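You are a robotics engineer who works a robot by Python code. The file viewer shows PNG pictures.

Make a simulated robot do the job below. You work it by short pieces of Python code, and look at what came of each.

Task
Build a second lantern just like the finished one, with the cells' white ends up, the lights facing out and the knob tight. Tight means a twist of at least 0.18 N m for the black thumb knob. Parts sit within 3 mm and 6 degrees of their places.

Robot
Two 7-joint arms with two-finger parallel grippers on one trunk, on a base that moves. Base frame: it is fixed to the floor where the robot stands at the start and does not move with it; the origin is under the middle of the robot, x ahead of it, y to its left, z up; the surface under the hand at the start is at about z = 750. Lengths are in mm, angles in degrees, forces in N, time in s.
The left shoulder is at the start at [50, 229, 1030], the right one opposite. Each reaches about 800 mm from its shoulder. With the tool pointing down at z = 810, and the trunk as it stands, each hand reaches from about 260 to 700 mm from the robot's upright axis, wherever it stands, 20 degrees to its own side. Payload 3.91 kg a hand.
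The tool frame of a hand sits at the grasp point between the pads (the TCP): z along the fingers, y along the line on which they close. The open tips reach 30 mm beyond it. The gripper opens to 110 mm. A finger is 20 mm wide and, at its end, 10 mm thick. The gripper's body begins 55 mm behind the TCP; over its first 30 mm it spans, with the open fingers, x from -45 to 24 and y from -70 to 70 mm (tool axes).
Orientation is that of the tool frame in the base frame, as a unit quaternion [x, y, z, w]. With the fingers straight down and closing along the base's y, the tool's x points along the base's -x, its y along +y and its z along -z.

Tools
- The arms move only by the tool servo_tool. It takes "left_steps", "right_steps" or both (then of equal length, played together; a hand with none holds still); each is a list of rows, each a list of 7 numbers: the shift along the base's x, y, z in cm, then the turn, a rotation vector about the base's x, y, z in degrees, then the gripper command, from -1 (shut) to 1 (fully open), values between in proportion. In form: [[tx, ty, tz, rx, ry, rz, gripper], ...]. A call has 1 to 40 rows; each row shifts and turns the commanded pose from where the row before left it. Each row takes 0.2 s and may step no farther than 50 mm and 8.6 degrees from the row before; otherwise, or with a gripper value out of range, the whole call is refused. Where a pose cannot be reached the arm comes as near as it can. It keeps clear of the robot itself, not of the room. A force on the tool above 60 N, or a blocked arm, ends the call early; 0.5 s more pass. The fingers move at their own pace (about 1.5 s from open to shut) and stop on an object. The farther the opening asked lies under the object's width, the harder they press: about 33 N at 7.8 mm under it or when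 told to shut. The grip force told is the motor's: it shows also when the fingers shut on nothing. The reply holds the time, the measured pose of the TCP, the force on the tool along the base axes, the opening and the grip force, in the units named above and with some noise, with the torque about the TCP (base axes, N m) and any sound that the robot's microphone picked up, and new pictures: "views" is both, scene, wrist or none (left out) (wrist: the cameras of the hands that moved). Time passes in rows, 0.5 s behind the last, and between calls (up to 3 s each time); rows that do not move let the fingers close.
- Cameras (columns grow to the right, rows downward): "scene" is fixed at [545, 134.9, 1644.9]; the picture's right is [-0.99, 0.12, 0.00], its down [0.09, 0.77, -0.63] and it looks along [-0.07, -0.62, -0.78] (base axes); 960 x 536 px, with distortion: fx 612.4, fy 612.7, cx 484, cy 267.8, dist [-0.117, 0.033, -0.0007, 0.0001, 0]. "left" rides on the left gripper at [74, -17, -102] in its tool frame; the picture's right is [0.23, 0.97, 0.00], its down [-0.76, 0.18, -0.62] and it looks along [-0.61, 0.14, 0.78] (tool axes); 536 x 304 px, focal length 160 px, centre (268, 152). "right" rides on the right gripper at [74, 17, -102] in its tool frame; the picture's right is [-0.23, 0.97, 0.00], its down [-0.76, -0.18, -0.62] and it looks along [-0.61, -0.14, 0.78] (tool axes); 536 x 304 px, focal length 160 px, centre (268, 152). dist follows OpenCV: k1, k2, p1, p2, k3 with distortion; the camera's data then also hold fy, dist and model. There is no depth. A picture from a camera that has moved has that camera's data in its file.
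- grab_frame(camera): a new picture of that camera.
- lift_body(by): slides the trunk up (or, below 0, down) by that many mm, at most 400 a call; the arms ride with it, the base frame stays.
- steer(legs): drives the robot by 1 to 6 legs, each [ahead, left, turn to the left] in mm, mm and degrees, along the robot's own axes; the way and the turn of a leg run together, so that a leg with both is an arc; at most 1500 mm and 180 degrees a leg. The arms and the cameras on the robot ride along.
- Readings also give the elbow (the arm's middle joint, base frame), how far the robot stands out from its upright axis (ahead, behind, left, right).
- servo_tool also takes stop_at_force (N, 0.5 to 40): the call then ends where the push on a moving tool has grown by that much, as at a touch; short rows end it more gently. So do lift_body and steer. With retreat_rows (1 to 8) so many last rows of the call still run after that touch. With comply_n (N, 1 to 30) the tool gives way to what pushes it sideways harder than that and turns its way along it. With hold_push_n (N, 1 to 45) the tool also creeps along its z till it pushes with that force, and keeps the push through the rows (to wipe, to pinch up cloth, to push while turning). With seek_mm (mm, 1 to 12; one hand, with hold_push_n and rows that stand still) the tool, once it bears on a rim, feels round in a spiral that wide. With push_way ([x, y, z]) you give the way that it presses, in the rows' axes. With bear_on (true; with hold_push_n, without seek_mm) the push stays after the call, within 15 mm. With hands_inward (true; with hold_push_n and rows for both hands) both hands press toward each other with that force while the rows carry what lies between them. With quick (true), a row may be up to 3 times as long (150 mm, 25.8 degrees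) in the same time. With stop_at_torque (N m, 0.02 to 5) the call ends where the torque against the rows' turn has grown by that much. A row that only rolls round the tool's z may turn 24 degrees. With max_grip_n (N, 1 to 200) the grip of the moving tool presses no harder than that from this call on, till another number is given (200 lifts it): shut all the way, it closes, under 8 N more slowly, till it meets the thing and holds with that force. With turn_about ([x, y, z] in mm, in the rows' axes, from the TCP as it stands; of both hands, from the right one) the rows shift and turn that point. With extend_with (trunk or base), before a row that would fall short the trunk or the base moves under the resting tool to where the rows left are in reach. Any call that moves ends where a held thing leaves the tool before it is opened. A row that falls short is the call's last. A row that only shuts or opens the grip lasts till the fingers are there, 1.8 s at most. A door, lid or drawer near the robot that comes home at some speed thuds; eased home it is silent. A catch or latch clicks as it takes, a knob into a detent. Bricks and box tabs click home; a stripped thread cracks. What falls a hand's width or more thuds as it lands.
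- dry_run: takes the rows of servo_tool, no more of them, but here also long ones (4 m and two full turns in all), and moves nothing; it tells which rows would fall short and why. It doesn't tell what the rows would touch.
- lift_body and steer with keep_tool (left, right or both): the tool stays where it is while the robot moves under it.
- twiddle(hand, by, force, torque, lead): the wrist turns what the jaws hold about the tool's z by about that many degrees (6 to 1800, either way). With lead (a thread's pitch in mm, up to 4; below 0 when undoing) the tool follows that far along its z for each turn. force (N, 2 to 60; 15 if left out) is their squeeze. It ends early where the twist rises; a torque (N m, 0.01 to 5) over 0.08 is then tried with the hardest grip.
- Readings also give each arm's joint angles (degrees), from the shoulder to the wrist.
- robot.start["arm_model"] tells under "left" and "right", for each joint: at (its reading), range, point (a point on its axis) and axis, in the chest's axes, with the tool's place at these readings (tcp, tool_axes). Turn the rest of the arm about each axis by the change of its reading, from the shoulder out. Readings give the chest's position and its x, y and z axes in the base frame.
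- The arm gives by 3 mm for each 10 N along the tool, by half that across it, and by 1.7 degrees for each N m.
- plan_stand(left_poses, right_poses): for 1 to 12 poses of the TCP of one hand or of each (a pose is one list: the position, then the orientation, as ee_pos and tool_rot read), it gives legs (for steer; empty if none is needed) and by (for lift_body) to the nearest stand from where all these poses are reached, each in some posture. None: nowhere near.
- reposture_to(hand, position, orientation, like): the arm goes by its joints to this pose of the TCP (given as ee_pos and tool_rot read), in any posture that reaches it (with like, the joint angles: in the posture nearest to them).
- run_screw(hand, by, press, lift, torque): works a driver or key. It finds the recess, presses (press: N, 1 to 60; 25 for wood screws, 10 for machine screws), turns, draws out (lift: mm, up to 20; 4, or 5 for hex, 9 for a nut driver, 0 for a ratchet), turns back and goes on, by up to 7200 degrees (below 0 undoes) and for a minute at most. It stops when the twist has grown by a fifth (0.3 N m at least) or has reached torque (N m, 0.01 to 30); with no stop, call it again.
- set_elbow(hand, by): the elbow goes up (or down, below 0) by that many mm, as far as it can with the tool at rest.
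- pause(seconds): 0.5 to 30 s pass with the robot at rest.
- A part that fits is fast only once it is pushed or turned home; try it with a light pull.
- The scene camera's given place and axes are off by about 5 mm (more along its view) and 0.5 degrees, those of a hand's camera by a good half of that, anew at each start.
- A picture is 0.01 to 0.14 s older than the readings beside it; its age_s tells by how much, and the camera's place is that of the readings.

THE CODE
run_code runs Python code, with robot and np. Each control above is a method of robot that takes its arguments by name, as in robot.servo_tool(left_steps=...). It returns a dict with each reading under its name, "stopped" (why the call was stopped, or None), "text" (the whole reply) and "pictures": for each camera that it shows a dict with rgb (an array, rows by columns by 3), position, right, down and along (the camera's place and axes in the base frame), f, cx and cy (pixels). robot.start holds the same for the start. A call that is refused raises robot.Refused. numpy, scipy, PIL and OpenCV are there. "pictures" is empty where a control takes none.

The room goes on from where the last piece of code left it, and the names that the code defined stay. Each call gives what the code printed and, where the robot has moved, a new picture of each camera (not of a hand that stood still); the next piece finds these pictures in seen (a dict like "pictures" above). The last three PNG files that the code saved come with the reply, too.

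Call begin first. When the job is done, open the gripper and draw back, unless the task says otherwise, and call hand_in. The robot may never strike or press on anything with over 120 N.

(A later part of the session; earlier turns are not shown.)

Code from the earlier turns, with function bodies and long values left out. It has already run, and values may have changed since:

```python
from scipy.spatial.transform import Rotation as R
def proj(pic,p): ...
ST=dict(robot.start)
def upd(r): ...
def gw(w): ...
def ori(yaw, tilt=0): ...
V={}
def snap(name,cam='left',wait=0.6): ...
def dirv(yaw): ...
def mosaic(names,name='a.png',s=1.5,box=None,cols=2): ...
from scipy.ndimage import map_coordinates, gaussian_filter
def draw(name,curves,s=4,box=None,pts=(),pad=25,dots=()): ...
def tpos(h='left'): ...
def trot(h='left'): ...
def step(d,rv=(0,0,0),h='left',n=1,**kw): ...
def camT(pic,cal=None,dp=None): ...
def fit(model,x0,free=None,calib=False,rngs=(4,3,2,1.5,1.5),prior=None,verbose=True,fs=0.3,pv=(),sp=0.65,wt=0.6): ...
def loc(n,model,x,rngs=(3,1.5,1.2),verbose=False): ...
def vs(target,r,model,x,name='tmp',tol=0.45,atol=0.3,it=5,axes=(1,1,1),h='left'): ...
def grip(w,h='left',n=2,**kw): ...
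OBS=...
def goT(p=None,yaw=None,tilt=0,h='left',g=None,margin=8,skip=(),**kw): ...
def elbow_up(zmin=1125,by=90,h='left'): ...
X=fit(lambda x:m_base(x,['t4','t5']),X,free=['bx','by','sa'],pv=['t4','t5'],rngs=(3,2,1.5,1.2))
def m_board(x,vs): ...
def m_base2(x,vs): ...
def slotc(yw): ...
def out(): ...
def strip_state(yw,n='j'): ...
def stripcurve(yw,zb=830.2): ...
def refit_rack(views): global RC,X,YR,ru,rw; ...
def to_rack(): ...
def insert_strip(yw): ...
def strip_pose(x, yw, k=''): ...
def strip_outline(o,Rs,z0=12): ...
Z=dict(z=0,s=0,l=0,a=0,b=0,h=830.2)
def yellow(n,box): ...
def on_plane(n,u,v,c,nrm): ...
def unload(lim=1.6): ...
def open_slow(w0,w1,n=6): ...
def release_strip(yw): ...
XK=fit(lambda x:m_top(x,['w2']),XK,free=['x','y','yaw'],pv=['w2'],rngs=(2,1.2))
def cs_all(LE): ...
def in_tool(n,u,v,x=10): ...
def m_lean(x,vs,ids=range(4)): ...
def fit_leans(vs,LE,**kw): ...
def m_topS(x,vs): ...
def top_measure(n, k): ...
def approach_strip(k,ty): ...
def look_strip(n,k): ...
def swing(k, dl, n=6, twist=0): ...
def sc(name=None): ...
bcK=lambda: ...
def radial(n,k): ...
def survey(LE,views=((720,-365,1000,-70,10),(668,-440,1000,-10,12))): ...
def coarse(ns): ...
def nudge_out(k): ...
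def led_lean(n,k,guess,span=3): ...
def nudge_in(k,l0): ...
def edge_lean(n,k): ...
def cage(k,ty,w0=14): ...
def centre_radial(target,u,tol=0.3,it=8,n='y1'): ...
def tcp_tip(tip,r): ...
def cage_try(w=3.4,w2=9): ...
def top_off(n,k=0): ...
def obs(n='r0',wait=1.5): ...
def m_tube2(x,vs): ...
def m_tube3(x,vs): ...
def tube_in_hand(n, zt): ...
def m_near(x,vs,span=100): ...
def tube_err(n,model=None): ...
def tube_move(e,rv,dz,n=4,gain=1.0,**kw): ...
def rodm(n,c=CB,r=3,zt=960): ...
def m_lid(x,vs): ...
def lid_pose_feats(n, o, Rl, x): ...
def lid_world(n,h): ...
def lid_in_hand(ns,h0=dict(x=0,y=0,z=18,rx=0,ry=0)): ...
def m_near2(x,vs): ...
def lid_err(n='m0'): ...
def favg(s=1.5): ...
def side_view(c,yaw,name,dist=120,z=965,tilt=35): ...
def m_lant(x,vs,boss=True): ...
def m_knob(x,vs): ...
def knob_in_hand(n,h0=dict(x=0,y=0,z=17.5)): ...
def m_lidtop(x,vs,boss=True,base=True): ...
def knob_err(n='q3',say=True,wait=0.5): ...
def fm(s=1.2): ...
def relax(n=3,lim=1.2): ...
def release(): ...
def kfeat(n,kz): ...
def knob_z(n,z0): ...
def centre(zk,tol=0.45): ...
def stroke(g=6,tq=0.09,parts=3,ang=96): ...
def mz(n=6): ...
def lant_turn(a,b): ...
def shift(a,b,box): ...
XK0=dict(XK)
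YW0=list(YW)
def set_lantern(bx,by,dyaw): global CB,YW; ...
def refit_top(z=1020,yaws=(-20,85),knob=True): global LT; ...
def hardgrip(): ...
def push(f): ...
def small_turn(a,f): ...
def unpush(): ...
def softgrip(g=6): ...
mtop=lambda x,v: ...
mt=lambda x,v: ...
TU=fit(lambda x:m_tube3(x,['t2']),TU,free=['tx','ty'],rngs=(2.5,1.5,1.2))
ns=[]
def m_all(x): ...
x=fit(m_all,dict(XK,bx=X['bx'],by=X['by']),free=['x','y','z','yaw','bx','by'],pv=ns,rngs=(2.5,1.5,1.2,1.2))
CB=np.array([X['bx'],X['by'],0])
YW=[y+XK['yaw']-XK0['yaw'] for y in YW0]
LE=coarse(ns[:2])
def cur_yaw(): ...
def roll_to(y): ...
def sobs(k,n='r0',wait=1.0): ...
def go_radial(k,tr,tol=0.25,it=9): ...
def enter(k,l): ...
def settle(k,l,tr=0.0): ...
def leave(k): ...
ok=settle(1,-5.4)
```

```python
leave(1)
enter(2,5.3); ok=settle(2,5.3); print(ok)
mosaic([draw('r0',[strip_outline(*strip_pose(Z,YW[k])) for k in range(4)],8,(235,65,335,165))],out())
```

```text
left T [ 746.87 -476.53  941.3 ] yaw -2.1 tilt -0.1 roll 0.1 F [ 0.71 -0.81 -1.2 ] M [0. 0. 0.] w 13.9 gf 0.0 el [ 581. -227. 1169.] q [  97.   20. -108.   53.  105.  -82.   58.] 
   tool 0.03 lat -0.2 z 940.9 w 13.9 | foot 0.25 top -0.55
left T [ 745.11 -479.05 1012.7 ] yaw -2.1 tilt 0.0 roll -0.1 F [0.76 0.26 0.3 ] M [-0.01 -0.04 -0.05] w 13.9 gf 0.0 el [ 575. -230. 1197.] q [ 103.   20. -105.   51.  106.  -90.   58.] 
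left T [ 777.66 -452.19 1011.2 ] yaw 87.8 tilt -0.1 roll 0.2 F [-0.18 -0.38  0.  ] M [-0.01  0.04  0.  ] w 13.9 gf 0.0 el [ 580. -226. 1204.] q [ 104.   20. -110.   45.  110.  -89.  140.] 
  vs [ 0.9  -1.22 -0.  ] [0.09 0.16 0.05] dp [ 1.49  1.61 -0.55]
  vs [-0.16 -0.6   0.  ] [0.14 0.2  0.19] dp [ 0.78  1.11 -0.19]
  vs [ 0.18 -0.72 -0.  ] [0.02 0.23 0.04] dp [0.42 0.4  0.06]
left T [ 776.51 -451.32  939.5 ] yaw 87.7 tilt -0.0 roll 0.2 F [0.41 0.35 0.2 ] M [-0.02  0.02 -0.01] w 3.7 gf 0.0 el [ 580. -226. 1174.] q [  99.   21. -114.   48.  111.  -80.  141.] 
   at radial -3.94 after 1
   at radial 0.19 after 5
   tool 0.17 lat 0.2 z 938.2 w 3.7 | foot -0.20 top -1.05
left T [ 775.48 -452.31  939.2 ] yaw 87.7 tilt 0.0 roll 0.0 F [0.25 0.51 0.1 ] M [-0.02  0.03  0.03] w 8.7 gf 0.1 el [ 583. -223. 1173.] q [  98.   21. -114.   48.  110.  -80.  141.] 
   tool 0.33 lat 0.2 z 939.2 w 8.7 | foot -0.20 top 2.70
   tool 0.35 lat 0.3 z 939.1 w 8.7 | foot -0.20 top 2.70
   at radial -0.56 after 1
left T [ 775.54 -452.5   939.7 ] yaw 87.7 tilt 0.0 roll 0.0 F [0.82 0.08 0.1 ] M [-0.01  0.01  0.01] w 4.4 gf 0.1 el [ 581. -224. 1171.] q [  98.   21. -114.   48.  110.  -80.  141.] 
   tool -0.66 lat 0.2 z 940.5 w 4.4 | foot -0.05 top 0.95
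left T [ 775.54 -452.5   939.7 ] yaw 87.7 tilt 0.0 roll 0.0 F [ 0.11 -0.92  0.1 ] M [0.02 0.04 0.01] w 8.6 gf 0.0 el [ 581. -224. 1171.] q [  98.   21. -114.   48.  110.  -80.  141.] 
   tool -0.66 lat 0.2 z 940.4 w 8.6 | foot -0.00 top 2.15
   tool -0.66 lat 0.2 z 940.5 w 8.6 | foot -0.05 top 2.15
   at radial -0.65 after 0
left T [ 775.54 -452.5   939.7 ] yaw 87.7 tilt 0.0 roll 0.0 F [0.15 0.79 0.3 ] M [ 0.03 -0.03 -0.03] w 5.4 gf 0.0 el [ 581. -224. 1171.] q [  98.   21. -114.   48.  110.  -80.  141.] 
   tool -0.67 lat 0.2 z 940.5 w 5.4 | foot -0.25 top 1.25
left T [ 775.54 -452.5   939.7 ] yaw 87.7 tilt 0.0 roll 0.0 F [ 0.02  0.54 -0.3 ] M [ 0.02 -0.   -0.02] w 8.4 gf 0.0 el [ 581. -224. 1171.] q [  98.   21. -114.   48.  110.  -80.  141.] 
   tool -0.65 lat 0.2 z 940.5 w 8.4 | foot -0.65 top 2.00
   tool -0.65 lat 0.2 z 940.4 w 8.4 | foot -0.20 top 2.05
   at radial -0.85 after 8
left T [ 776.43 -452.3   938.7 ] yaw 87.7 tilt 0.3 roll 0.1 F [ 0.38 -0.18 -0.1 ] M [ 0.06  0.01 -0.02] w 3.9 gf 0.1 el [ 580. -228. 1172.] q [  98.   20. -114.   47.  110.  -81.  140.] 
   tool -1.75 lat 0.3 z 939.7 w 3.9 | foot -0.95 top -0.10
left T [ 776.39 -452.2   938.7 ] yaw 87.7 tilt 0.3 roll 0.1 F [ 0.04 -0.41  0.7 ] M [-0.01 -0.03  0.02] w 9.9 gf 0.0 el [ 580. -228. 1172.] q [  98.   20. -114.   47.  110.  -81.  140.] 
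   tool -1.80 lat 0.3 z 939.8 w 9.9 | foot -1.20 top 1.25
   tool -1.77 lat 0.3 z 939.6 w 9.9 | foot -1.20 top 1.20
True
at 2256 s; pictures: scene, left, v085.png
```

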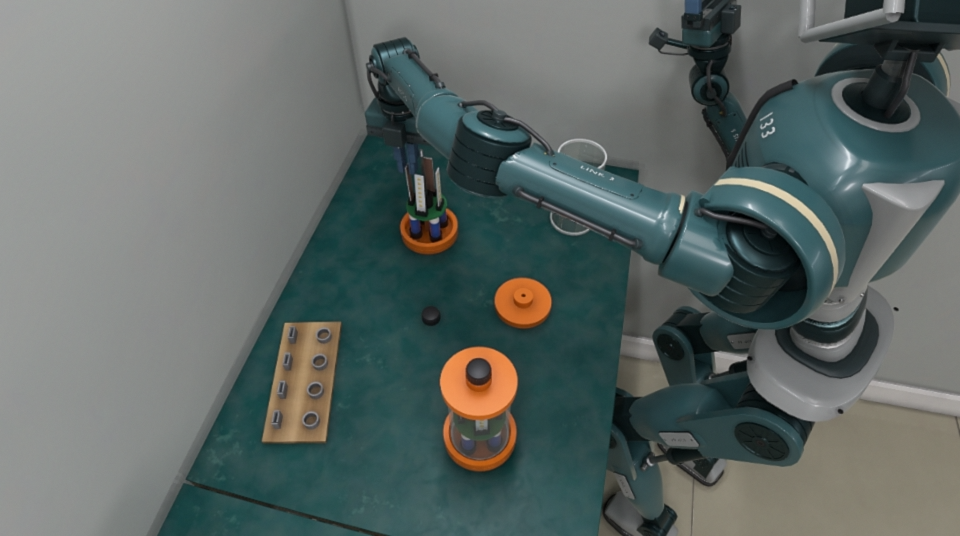

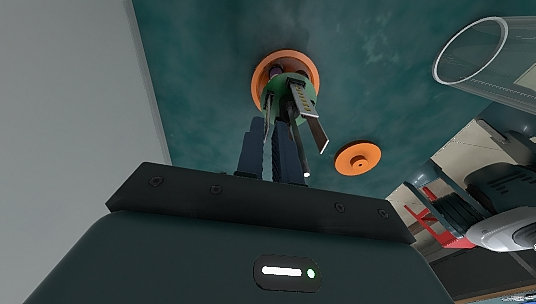

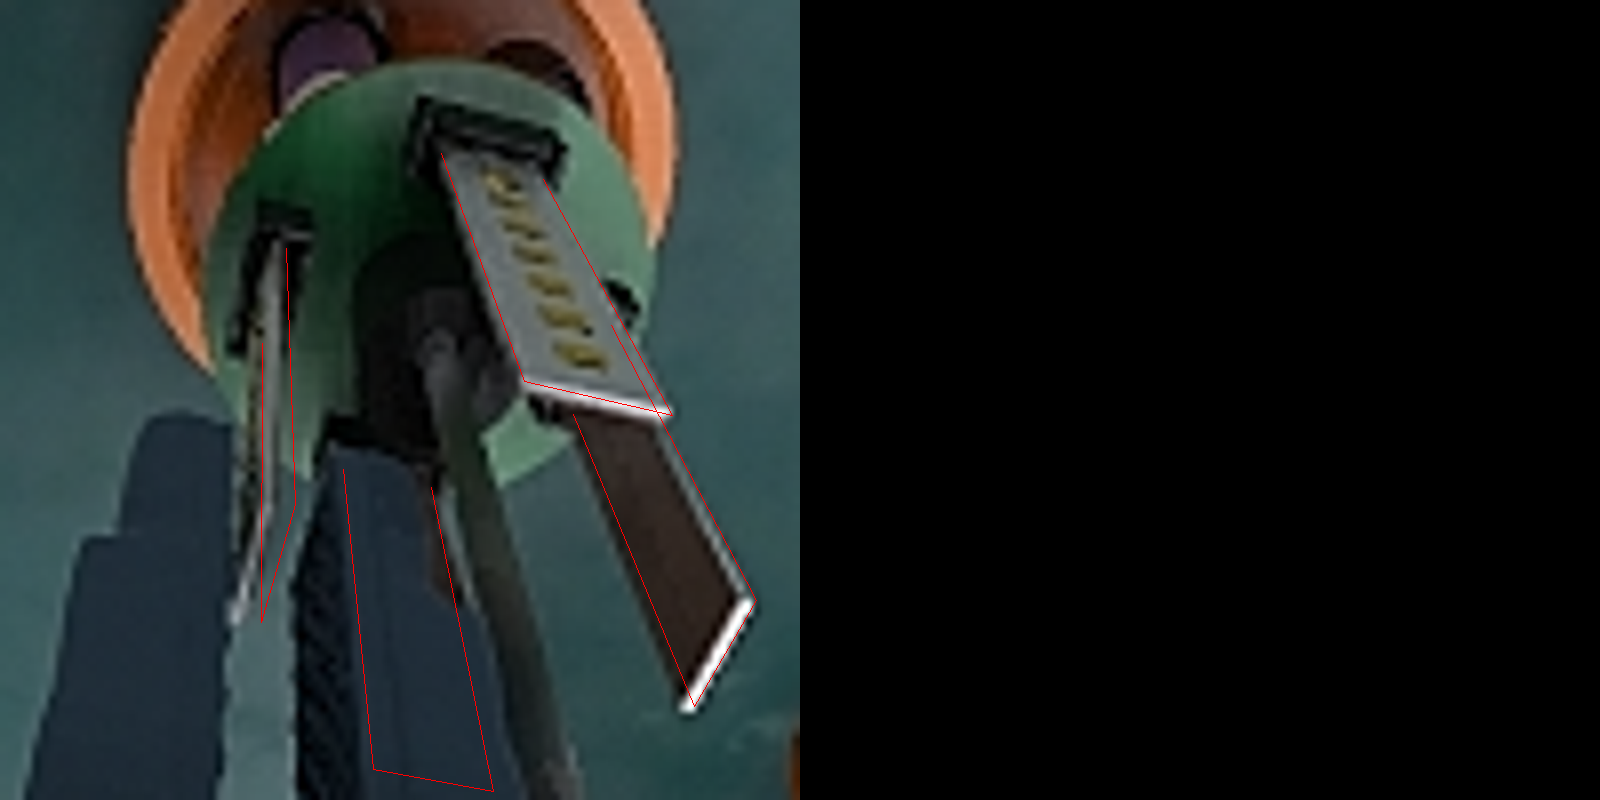

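```python
sobs(2,'r1',wait=3)
def prof(n,k):
    I=V[n]['rgb'].astype(float); cam=camT(V[n]); s=np.sign((cam['position']-slotc(YW[k]))@dirv(YW[k]+90))
    ds=np.arange(-7,7.1,0.5)
    for zs in (np.linspace(13,20,6),np.linspace(45,55,6),np.linspace(80,88,6)):
        print([int(map_coordinates(I[...,0],proj(cam,slotc(YW[k])+d*dirv(YW[k])+8*s*dirv(YW[k]+90)+np.outer(830.2+zs,[0,0,1]))[:,::-1].T,order=1).mean()) for d in ds])
prof('r1',2)
mosaic([draw(n,[strip_outline(*strip_pose(Z,YW[2]))],14,(250,85,290,150)) for n in ('r0','r1')]+[draw('r1',[],14,(250,85,290,150))],out(),cols=3)
```

```text
tool -1.77 lat 0.3 z 939.6 w 9.9 | foot -1.15 top 1.20
[30, 22, 14, 6, 5, 5, 6, 14, 23, 38, 54, 59, 44, 29, 18, 7, 1, 6, 12, 22, 32, 38, 32, 24, 21, 19, 17, 16, 15]
[23, 13, 19, 46, 65, 61, 59, 77, 95, 98, 101, 75, 43, 37, 48, 52, 49, 45, 44, 42, 41, 40, 39, 37, 36, 35, 33, 32, 31]
[51, 67, 65, 53, 35, 44, 60, 84, 103, 73, 52, 61, 66, 65, 65, 66, 74, 82, 60, 32, 24, 20, 19, 20, 27, 31, 31, 31, 30]
at 2259 s; pictures: scene, v086.png
```

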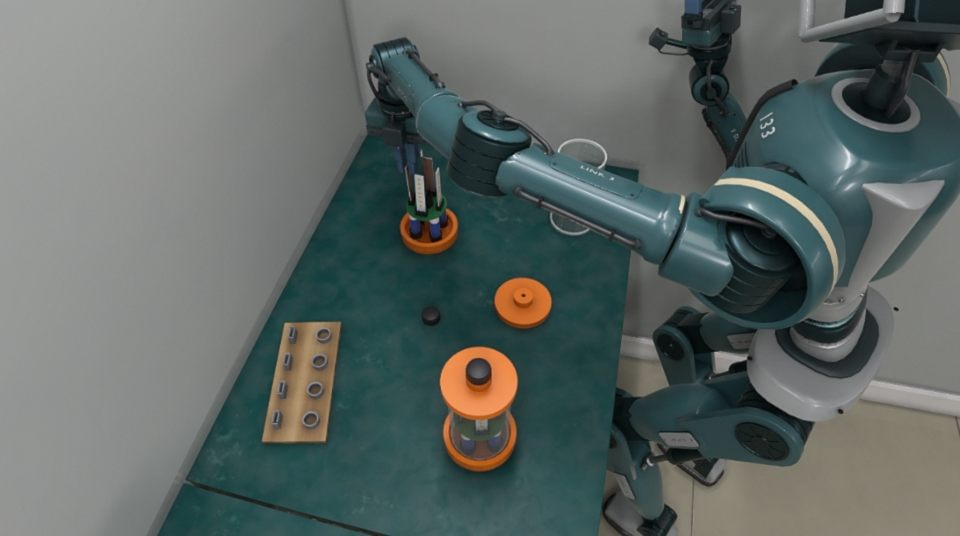

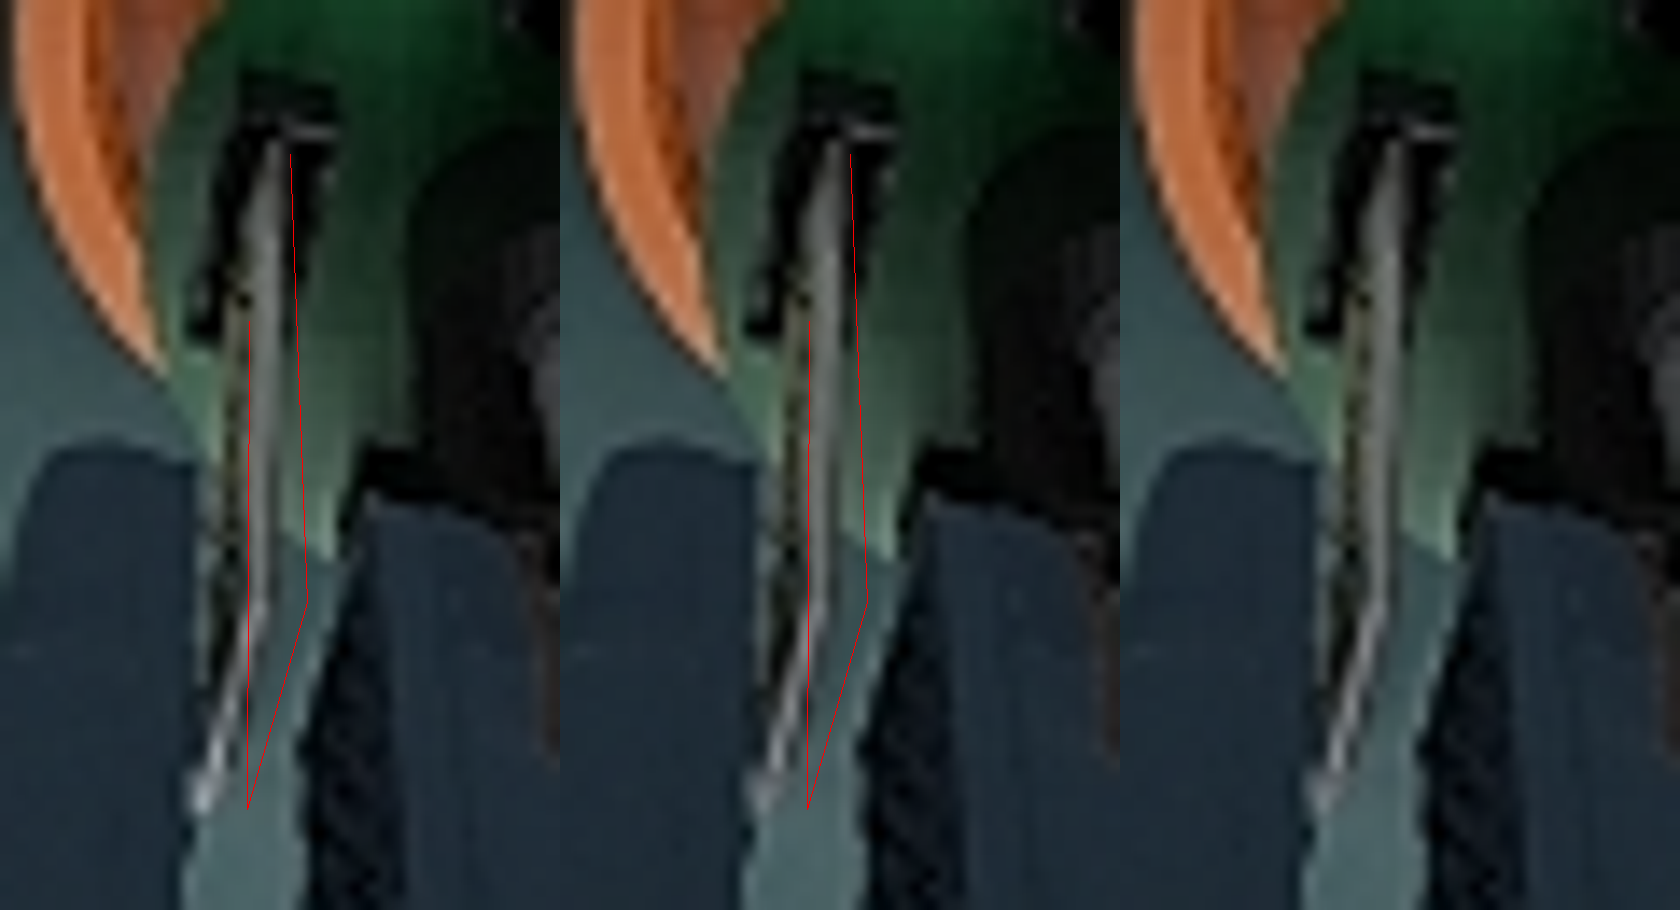

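```python
def top_off(n,k=0):
    I=V[n]['rgb'][...,0].astype(float); cam=camT(V[n]); s=np.sign((cam['position']-slotc(YW[k]))@dirv(YW[k]+90)); res=[]; ds=np.arange(-9,9.01,0.1)
    for zs in (np.linspace(12,20,8),np.linspace(80,88,8)):
        f=np.array([map_coordinates(I,proj(cam,slotc(YW[k])+d*dirv(YW[k])+8*s*dirv(YW[k]+90)+np.outer(830.2+zs,[0,0,1]))[:,::-1].T,order=1).mean() for d in ds])
        f=np.convolve(f,np.ones(7)/7,'same'); sc=np.minimum(f[16:-16]-f[:-32],f[16:-16]-f[32:]); res.append(ds[16+np.argmax(sc)])
    return np.round(res,2)
print(top_off('r1',2))
def settle2(k,tr=0.0):
    for a in range(6):
        go_radial(k,tr); grip(4.2,n=14,max_grip_n=4)
        sobs(k,'r1',wait=3); grip(9,n=6); sobs(k,wait=0.5); rad,w,f,t=sobs(k,wait=2.5)
        if abs(t+0.3)<1.0: return True
        tr=float(np.clip(tr-0.4*np.sign(t),-1.0,1.0))
    return False
print(settle2(2,0.0))
mosaic([draw(n,[strip_outline(*strip_pose(Z,YW[2]))],14,(250,85,290,150)) for n in ('r1','r0')],out(),cols=2)
```

```text
[-1.6 -3.2]
   at radial 0.07 after 1
left T [ 776.05 -452.75  937.8 ] yaw 87.7 tilt 0.3 roll 0.1 F [-0.66 -0.55 -0.7 ] M [-0.02  0.02  0.03] w 3.6 gf 0.0 el [ 584. -225. 1173.] q [  98.   21. -114.   48.  110.  -80.  141.] 
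   tool 0.10 lat 0.9 z 938.9 w 3.6 | foot -0.90 top 0.60
left T [ 776.05 -452.75  937.8 ] yaw 87.7 tilt 0.3 roll 0.1 F [-0.29  0.22  0.6 ] M [ 0.01 -0.03  0.  ] w 9.5 gf 0.0 el [ 584. -225. 1173.] q [  98.   21. -114.   48.  110.  -80.  141.] 
   tool 0.05 lat 0.8 z 938.7 w 9.5 | foot -0.50 top 7.40
   tool 0.05 lat 0.9 z 938.8 w 9.5 | foot -0.50 top 7.40
   at radial -0.27 after 1
left T [ 774.77 -451.5   939.3 ] yaw 87.8 tilt 0.1 roll 0.1 F [-0.07  0.5  -0.1 ] M [-0.04 -0.01  0.  ] w 3.1 gf 0.0 el [ 583. -223. 1175.] q [  98.   21. -114.   48.  110.  -80.  141.] 
   tool -0.25 lat -0.8 z 940.0 w 3.1 | foot -1.20 top -1.30
left T [ 774.77 -451.5   939.3 ] yaw 87.8 tilt 0.1 roll 0.1 F [-0.07  0.5   0.2 ] M [ 0.01 -0.02  0.  ] w 8.4 gf 0.0 el [ 583. -223. 1175.] q [  98.   21. -114.   48.  110.  -80.  141.] 
   tool -0.30 lat -0.8 z 939.8 w 8.4 | foot -1.10 top 1.70
   tool -0.26 lat -0.8 z 939.9 w 8.4 | foot -1.10 top 1.80
   at radial -0.56 after 3
left T [ 775.46 -451.36  940.6 ] yaw 87.8 tilt 0.1 roll 0.1 F [-0.13  0.06 -0.3 ] M [0.   0.02 0.  ] w 4.4 gf 0.0 el [ 584. -228. 1173.] q [  98.   21. -113.   48.  110.  -81.  141.] 
   tool -0.64 lat 0.0 z 941.3 w 4.4 | foot -0.90 top -0.80
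left T [ 775.5  -451.46  940.6 ] yaw 87.8 tilt 0.1 roll 0.1 F [ 0.68  0.77 -0.3 ] M [-0.01 -0.01 -0.01] w 8.8 gf 0.1 el [ 584. -228. 1173.] q [  98.   21. -113.   48.  110.  -81.  141.] 
   tool -0.62 lat 0.0 z 941.2 w 8.8 | foot -0.60 top -3.20
   tool -0.62 lat 0.0 z 941.0 w 8.8 | foot -0.60 top -3.20
   at radial -0.62 after 0
left T [ 775.5  -451.46  940.6 ] yaw 87.8 tilt 0.1 roll 0.1 F [ 0.29 -0.53 -0.5 ] M [ 0.02 -0.02 -0.01] w 4.1 gf 0.0 el [ 584. -228. 1173.] q [  98.   21. -113.   48.  110.  -81.  141.] 
   tool -0.63 lat -0.0 z 941.1 w 4.1 | foot -1.20 top 1.00
left T [ 775.5  -451.46  940.6 ] yaw 87.8 tilt 0.1 roll 0.1 F [-0.25 -0.51  0.3 ] M [0.03 0.02 0.  ] w 8.2 gf 0.1 el [ 584. -228. 1173.] q [  98.   21. -113.   48.  110.  -81.  141.] 
   tool -0.61 lat 0.0 z 941.1 w 8.2 | foot -1.40 top -4.10
   tool -0.58 lat -0.0 z 941.0 w 8.2 | foot -1.40 top -3.80
   at radial -0.20 after 4
left T [ 774.43 -452.36  940.6 ] yaw 87.8 tilt 0.1 roll 0.1 F [ 0.48 -0.47 -0.1 ] M [-0.01  0.03  0.  ] w 4.6 gf 0.0 el [ 582. -224. 1176.] q [  98.   21. -113.   48.  110.  -81.  141.] 
   tool -0.24 lat -0.0 z 940.9 w 4.6 | foot -0.70 top -1.30
left T [ 774.43 -452.36  940.6 ] yaw 87.8 tilt 0.1 roll 0.1 F [ 0.25 -0.12 -0.1 ] M [-0.01 -0.03  0.02] w 8.5 gf 0.1 el [ 582. -224. 1176.] q [  98.   21. -113.   48.  110.  -81.  141.] 
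   tool -0.22 lat 0.0 z 940.9 w 8.5 | foot -0.40 top -3.60
   tool -0.22 lat 0.0 z 940.9 w 8.5 | foot -0.40 top -3.60
   at radial 0.55 after 1
left T [ 774.61 -451.66  938.9 ] yaw 87.7 tilt 0.1 roll -0.1 F [-0.    0.32  0.1 ] M [-0.    0.01 -0.02] w 4.6 gf 0.1 el [ 582. -226. 1175.] q [  98.   21. -113.   48.  109.  -80.  141.] 
   tool 0.44 lat 0.2 z 939.0 w 4.6 | foot -0.00 top -0.60
left T [ 774.61 -451.66  938.9 ] yaw 87.7 tilt 0.1 roll -0.1 F [ 0.41  0.04 -0.2 ] M [0.03 0.   0.06] w 8.9 gf 0.0 el [ 582. -226. 1175.] q [  98.   21. -113.   48.  109.  -80.  141.] 
   tool 0.41 lat 0.1 z 938.9 w 8.9 | foot -0.00 top 2.60
   tool 0.42 lat 0.2 z 938.9 w 8.9 | foot -0.00 top 2.60
False
at 2342 s; pictures: scene, v087.png
```

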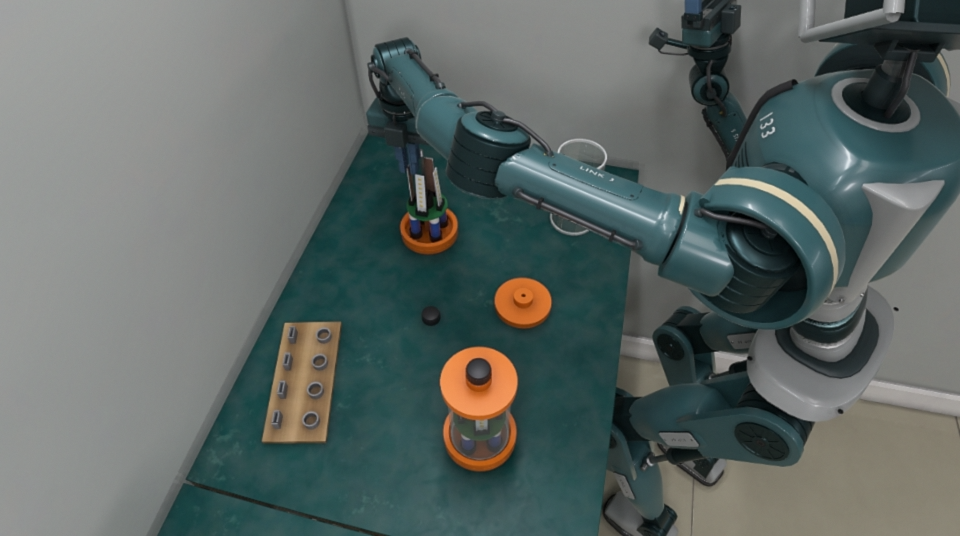

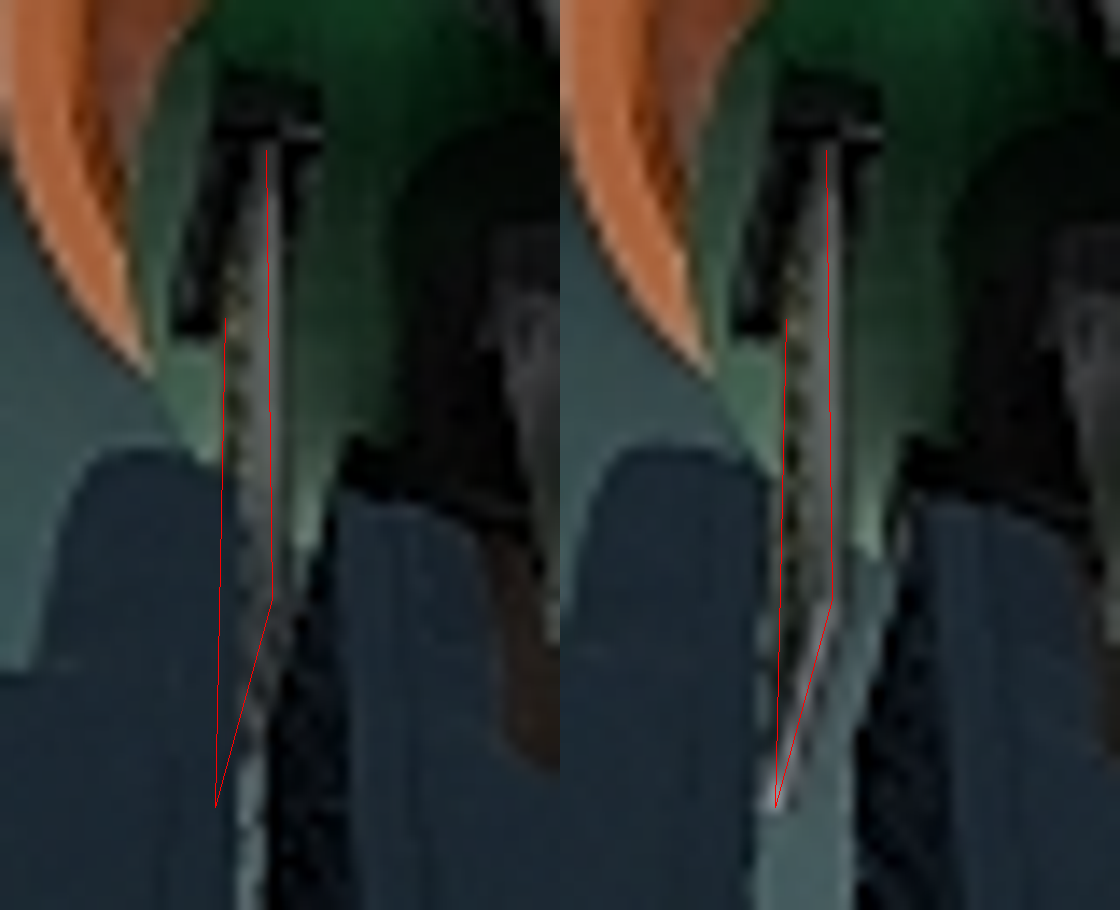

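```python
leave(2)
def survey2():
    ns=[]
    if abs(cur_yaw()+70)>100: goT([CB[0],CB[1],1015],cur_yaw()-360*round(cur_yaw()/360),0,skip=('rod',),say=False); roll_to(-70)
    for i,(a,b_,c_,y,t) in enumerate(((722,-368,1003,-70,10),(672,-443,1003,-10,12))):
        goT([a,b_,c_],y,t,g=gw(100),say=False,skip=('rod',)); n='z%d'%i; snap(n); loc(n,lambda x:m_topS(x,[n]),XK); ns.append(n)
    LE=coarse(ns); return fit_leans(ns,LE)
XL=survey2()
```

```text
left T [ 774.61 -451.66  938.9 ] yaw 87.7 tilt 0.1 roll -0.1 F [0.53 0.61 0.4 ] M [0.01 0.03 0.01] w 14.0 gf 0.0 el [ 582. -226. 1175.] q [  98.   21. -113.   48.  109.  -80.  141.] 
   tool 0.45 lat 0.2 z 939.0 w 14.0 | foot -0.00 top -0.50
left T [ 773.86 -451.93 1011.2 ] yaw 87.7 tilt 0.1 roll -0.1 F [ 1.29  0.56 -0.1 ] M [ 0.03 -0.02  0.02] w 14.0 gf 0.1 el [ 578. -227. 1204.] q [ 104.   21. -110.   46.  110.  -88.  141.] 
0 yaw -2 lean 4.5 side -0.1 twist 0.2 foot -0.4 0.2 z 830.2 | middle in 3.1 top in 6.6 lat 0.5
1 yaw 88 lean -0.2 side 0.2 twist -0.6 foot 0.1 -0.0 z 830.3 | middle in -0.1 top in -0.3 lat -0.3
2 yaw 178 lean -0.1 side -0.0 twist -0.1 foot -0.0 0.0 z 830.3 | middle in -0.1 top in -0.2 lat 0.1
3 yaw -92 lean 5.4 side -0.3 twist -1.0 foot -0.6 0.0 z 830.3 | middle in 3.6 top in 7.8 lat 0.3
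at 2357 s; pictures: scene, left, v088.png
```

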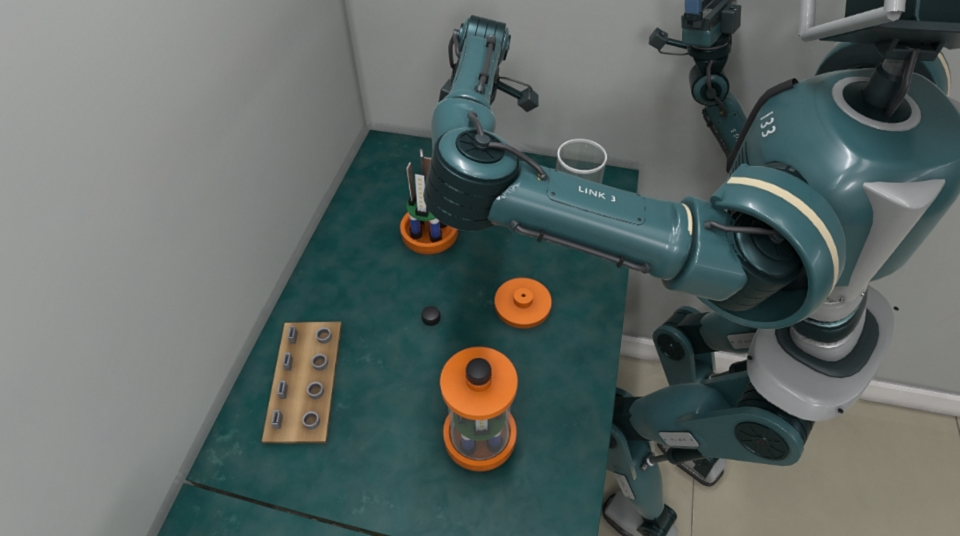

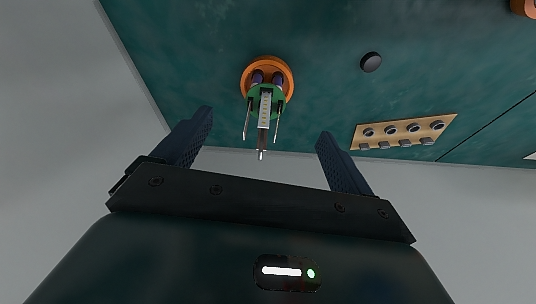

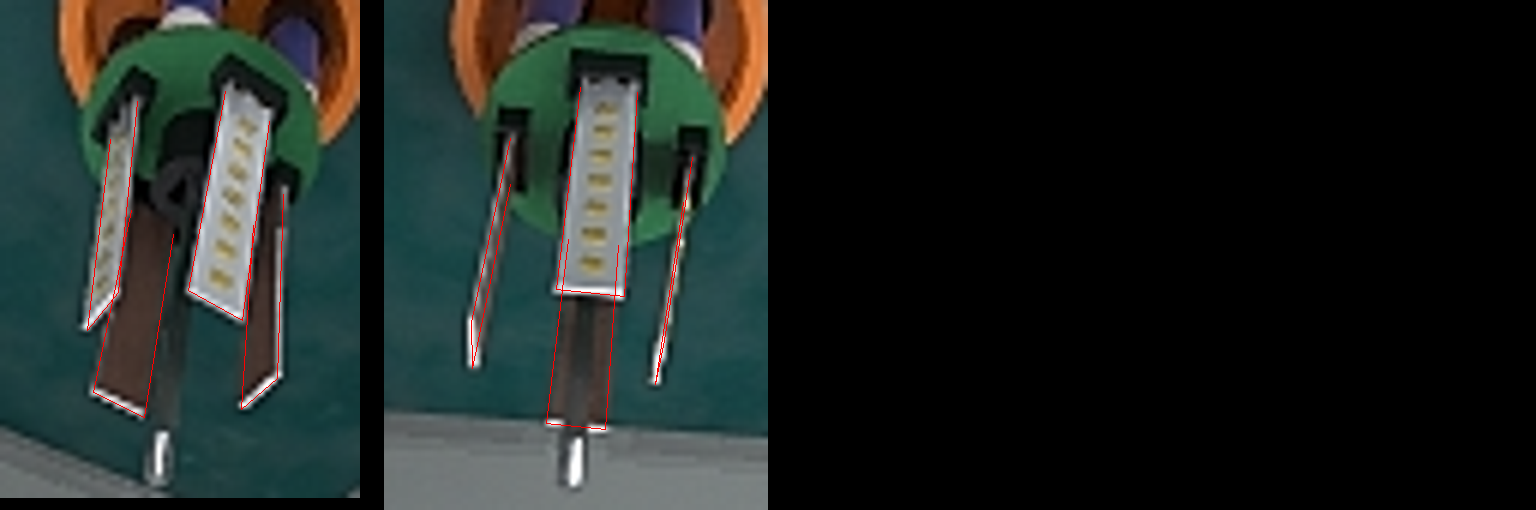

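```python
def attempt(k,tr,close=True):
    go_radial(k,tr)
    if close: grip(4.6,n=14,max_grip_n=4)
    sobs(k,'r1',wait=3); grip(10,n=6); sobs(k,wait=2.5)
    mosaic([draw(n,[strip_outline(*strip_pose(Z,YW[j])) for j in range(4)],9,(245,75,335,160)) for n in ('r1','r0')],out(),cols=2)
enter(3,5.4); grip(4.6,n=16,max_grip_n=4); go_radial(3,-4.4,tol=0.8,it=3); attempt(3,0.1,close=False)
```

```text
left T [ 749.32 -424.81 1011.4 ] yaw 177.7 tilt -0.1 roll -0.1 F [ 0.04 -0.41  0.  ] M [ 0.02  0.04 -0.01] w 13.7 gf 0.1 el [ 590. -171. 1181.] q [  99.   31.  -94.   63.   97.  -94. -121.] 
  vs [ 1.28  1.02 -0.  ] [-0.24 -0.14 -0.01] dp [0.66 0.82 0.16]
  vs [-0.58  0.62 -0.  ] [-0.2  -0.12  0.06] dp [1.44 0.94 0.26]
  vs [-0.45  0.94 -0.  ] [-0.23 -0.12  0.08] dp [1.26 0.39 0.19]
  vs [-0.11 -1.18  0.  ] [-0.19 -0.13  0.16] dp [0.94 0.24 0.74]
  vs [0.19 0.09 0.  ] [-0.24 -0.02 -0.03] dp [0.06 1.46 0.17]
left T [ 750.48 -422.08  939.  ] yaw 177.7 tilt -0.3 roll 0.3 F [0.59 0.74 0.1 ] M [0.03 0.02 0.01] w 3.4 gf 0.0 el [ 593. -166. 1146.] q [  92.   32.  -95.   65.   93.  -86. -120.] 
   at radial -3.77 after 1
   at radial 0.27 after 3
   tool 0.27 lat 0.5 z 940.1 w 3.4 | foot -0.40 top -0.50
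left T [ 750.16 -423.88  939.5 ] yaw 177.6 tilt -0.3 roll 0.3 F [ 0.27  0.73 -0.7 ] M [ 0.01 -0.01 -0.04] w 9.2 gf 0.1 el [ 592. -167. 1151.] q [  92.   32.  -96.   65.   94.  -86. -120.] 
   tool 0.29 lat 0.5 z 940.2 w 9.2 | foot 0.10 top -1.50
at 2403 s; pictures: scene, left, v089.png
```

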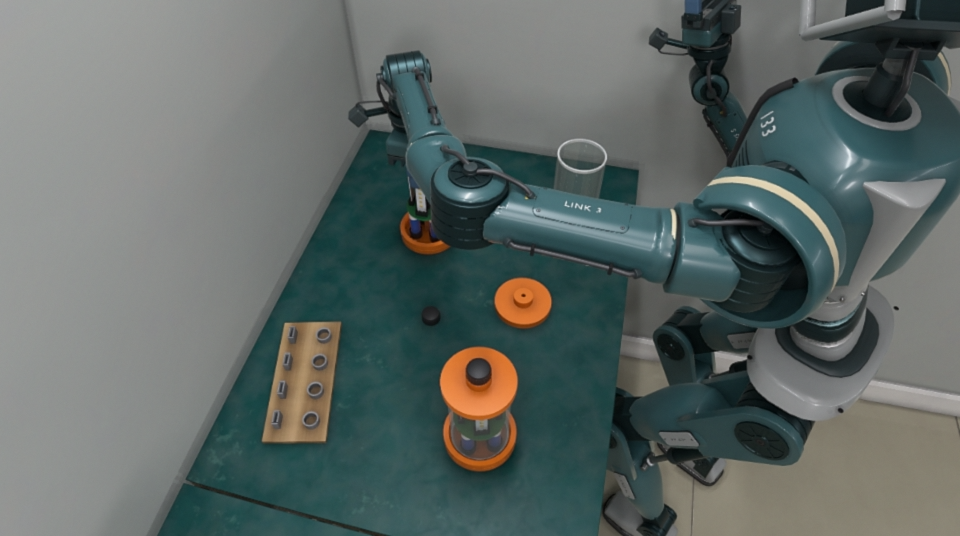

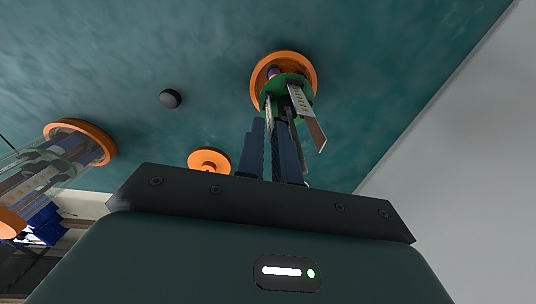

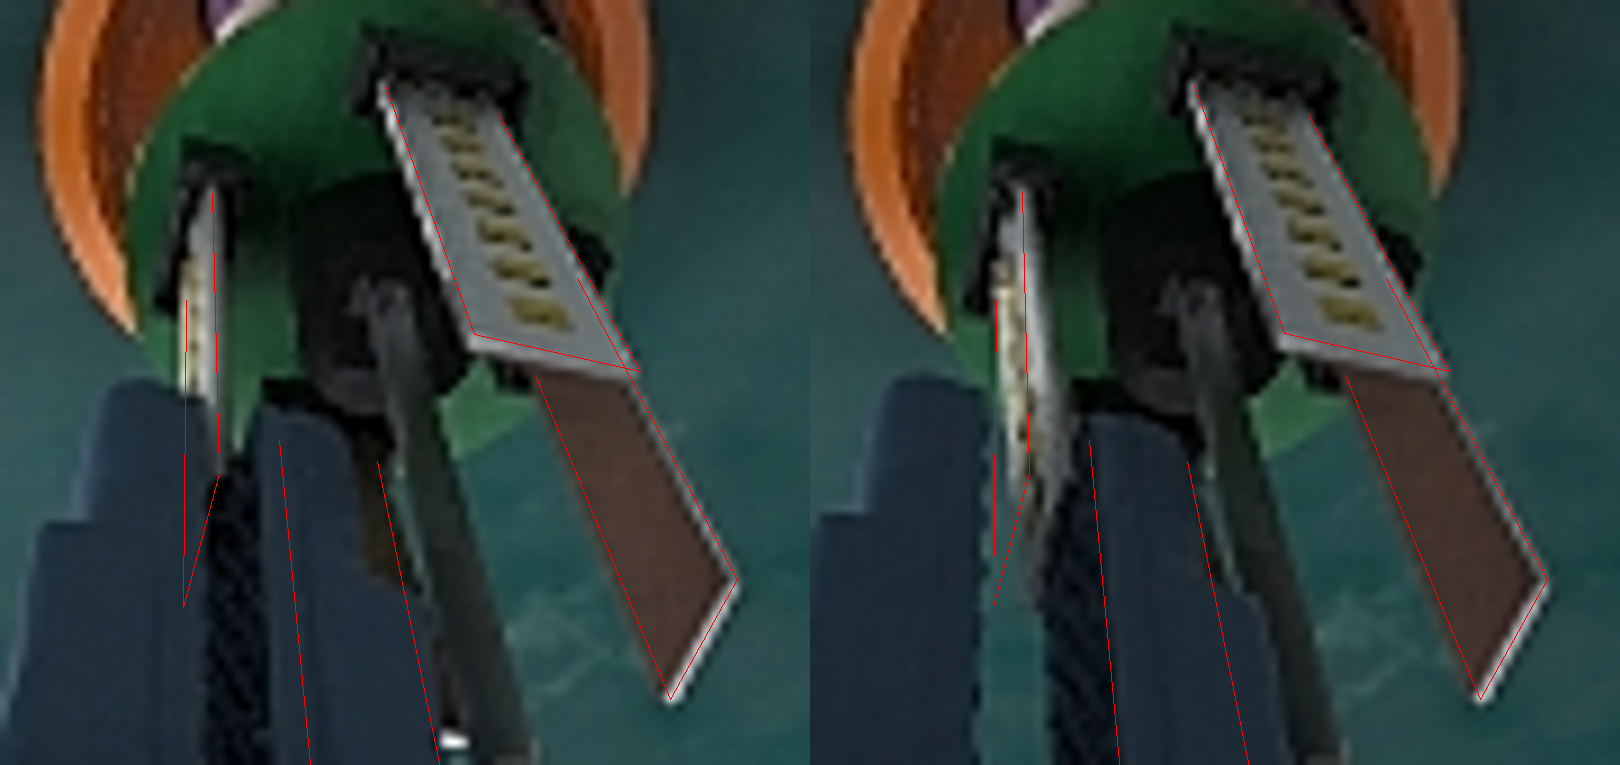

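```python
def attempt(k,tr):
    go_radial(k,tr)
    for i in range(4):
        grip(4.7,n=14,max_grip_n=4)
        if 3.85<ST['left_grip_width']<5.1: break
        upd(robot.pause(seconds=1.5)); grip(8.5,n=6)
    sobs(k,'r1',wait=3); grip(10,n=6); sobs(k,wait=2.5)
    mosaic([draw(n,[strip_outline(*strip_pose(Z,YW[j])) for j in range(4)],9,(245,75,335,160)) for n in ('r1','r0')],out(),cols=2)
attempt(3,0.05)
```

```text
at radial 0.28 after 0
left T [ 750.16 -423.88  939.5 ] yaw 177.6 tilt -0.3 roll 0.4 F [-0.37 -0.45 -0.1 ] M [-0.02  0.03 -0.01] w 5.2 gf 0.1 el [ 592. -167. 1151.] q [  92.   32.  -96.   65.   94.  -86. -120.] 
left T [ 750.16 -423.88  939.5 ] yaw 177.6 tilt -0.3 roll 0.4 F [ 0.33 -0.63  0.3 ] M [ 0.    0.05 -0.01] w 7.2 gf 0.0 el [ 592. -167. 1151.] q [  92.   32.  -96.   65.   94.  -86. -120.] 
left T [ 750.16 -423.88  939.5 ] yaw 177.6 tilt -0.3 roll 0.4 F [ 0.09  0.35 -0.5 ] M [-0.01 -0.03 -0.02] w 4.7 gf 0.0 el [ 592. -167. 1151.] q [  92.   32.  -96.   65.   94.  -86. -120.] 
   tool 0.30 lat 0.5 z 940.1 w 4.7 | foot -0.00 top -0.60
left T [ 750.16 -423.88  939.5 ] yaw 177.6 tilt -0.4 roll 0.3 F [-0.12 -0.25  0.2 ] M [0.03 0.02 0.02] w 9.5 gf 0.0 el [ 592. -167. 1151.] q [  92.   32.  -96.   65.   94.  -86. -120.] 
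   tool 0.27 lat 0.4 z 940.0 w 9.5 | foot -0.00 top -3.50
at 2420 s; pictures: scene, v090.png
```

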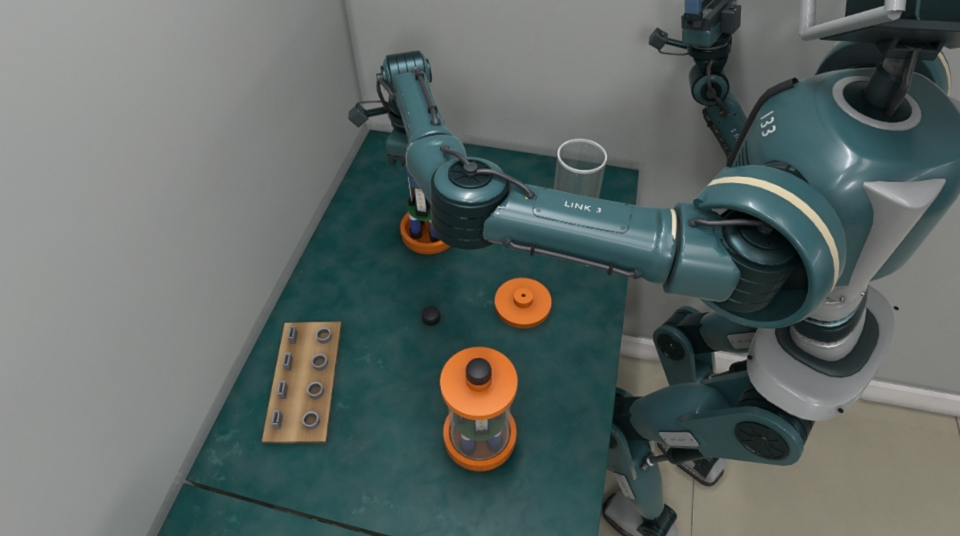

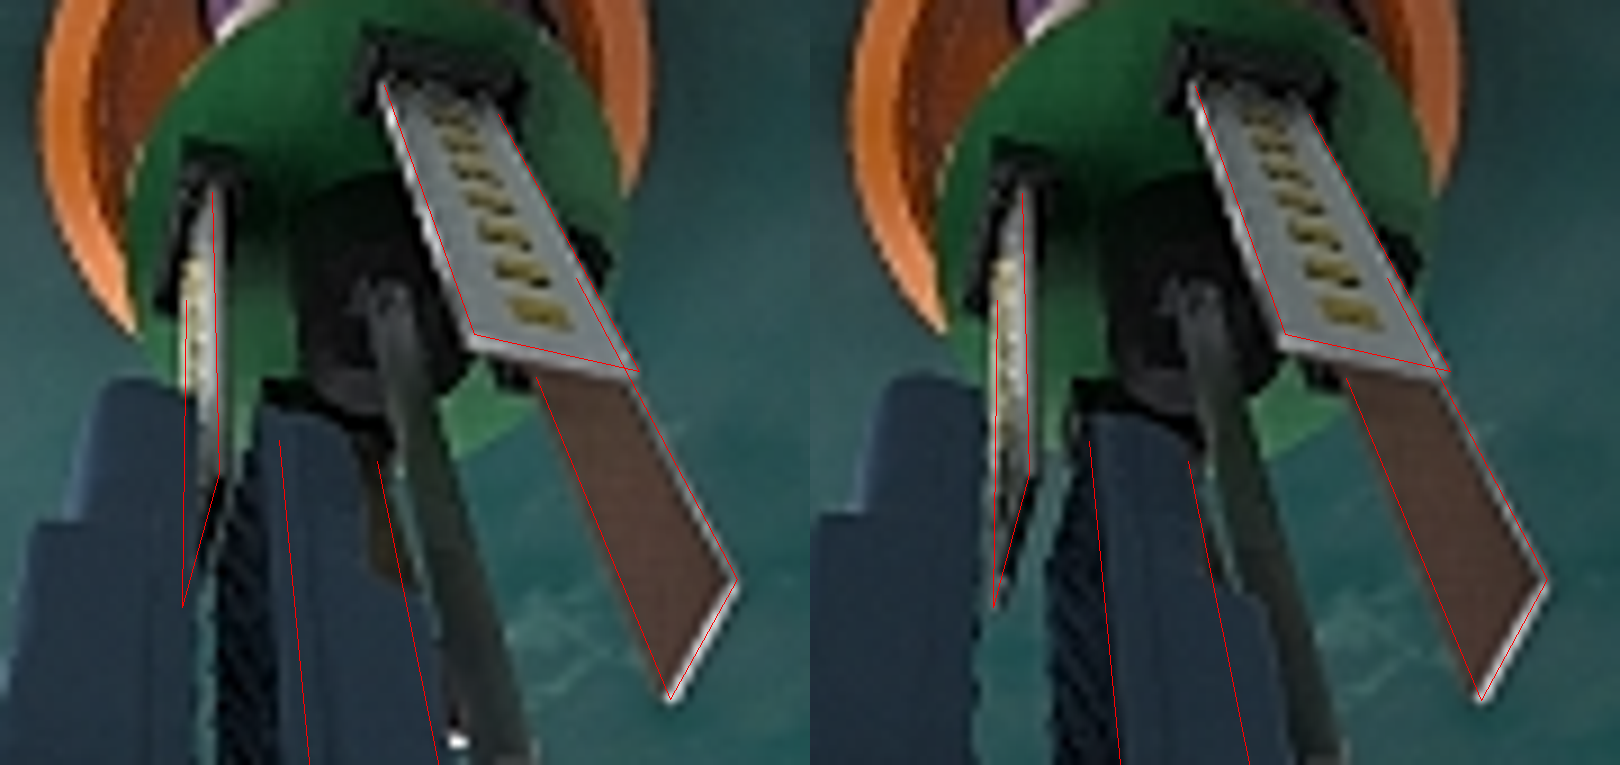

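```python
leave(3)
enter(0,5.0)
for i in range(4):
    grip(5.0,n=14,max_grip_n=4)
    if 3.85<ST['left_grip_width']<5.6: break
    grip(8.5,n=6)
go_radial(0,-4.4,tol=0.8,it=3); go_radial(0,0.15)
sobs(0,'r1',wait=3); grip(10,n=6); sobs(0,wait=2.5)
mosaic([draw(n,[strip_outline(*strip_pose(Z,YW[j])) for j in range(4)],9,(245,75,335,160)) for n in ('r1','r0')],out(),cols=2)
```

```text
left T [ 750.16 -423.88  939.5 ] yaw 177.6 tilt -0.3 roll 0.5 F [ 0.1  -0.28  0.2 ] M [ 0.   -0.01 -0.04] w 13.7 gf 0.0 el [ 592. -167. 1151.] q [  92.   32.  -96.   65.   94.  -86. -120.] 
   tool 0.27 lat 0.5 z 940.1 w 13.7 | foot -0.00 top -3.50
left T [ 748.93 -424.   1011.1 ] yaw 177.6 tilt -0.3 roll 0.5 F [ 0.13 -0.06 -0.6 ] M [ 0.03 -0.01  0.02] w 13.7 gf 0.1 el [ 591. -170. 1178.] q [  98.   32.  -93.   64.   95.  -94. -120.] 
left T [ 720.53 -449.73 1012.4 ] yaw -92.1 tilt 0.3 roll -0.1 F [ 0.42 -0.28  0.4 ] M [0.02 0.01 0.01] w 13.7 gf 0.0 el [ 585. -183. 1192.] q [102.  29. -98.  67. 101. -91. -25.] 
  vs [-0.07  1.81 -0.  ] [ 0.03 -0.21 -0.2 ] dp [0.43 1.2  0.16]
  vs [-0.86 -0.15 -0.  ] [-0.12 -0.25 -0.25] dp [ 0.03 -0.07 -0.27]
  vs [-1.02 -0.93  0.  ] [-0.02 -0.19 -0.2 ] dp [0.24 1.57 0.54]
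  vs [-0.27  0.33  0.  ] [-0.05 -0.2  -0.16] dp [ 1.04  0.58 -0.43]
left T [ 720.61 -450.55  941.4 ] yaw -92.6 tilt 0.1 roll -0.1 F [-0.15 -0.79 -0.1 ] M [-0.02 -0.01 -0.04] w 5.1 gf 0.1 el [ 591. -180. 1158.] q [  95.   30. -101.   69.   97.  -84.  -24.] 
   at radial -4.31 after 2
   at radial 0.40 after 5
   tool 0.42 lat -0.6 z 939.0 w 5.1 | foot 0.10 top -0.10
left T [ 721.23 -449.91  939.  ] yaw -92.6 tilt 0.1 roll -0.1 F [-0.47 -0.17  0.5 ] M [-0.    0.01  0.  ] w 10.5 gf 0.0 el [ 592. -180. 1156.] q [  95.   30. -101.   69.   97.  -84.  -25.] 
   tool 0.45 lat -0.6 z 939.0 w 10.5 | foot 0.10 top -0.20
at 2469 s; pictures: scene, left, v091.png
```

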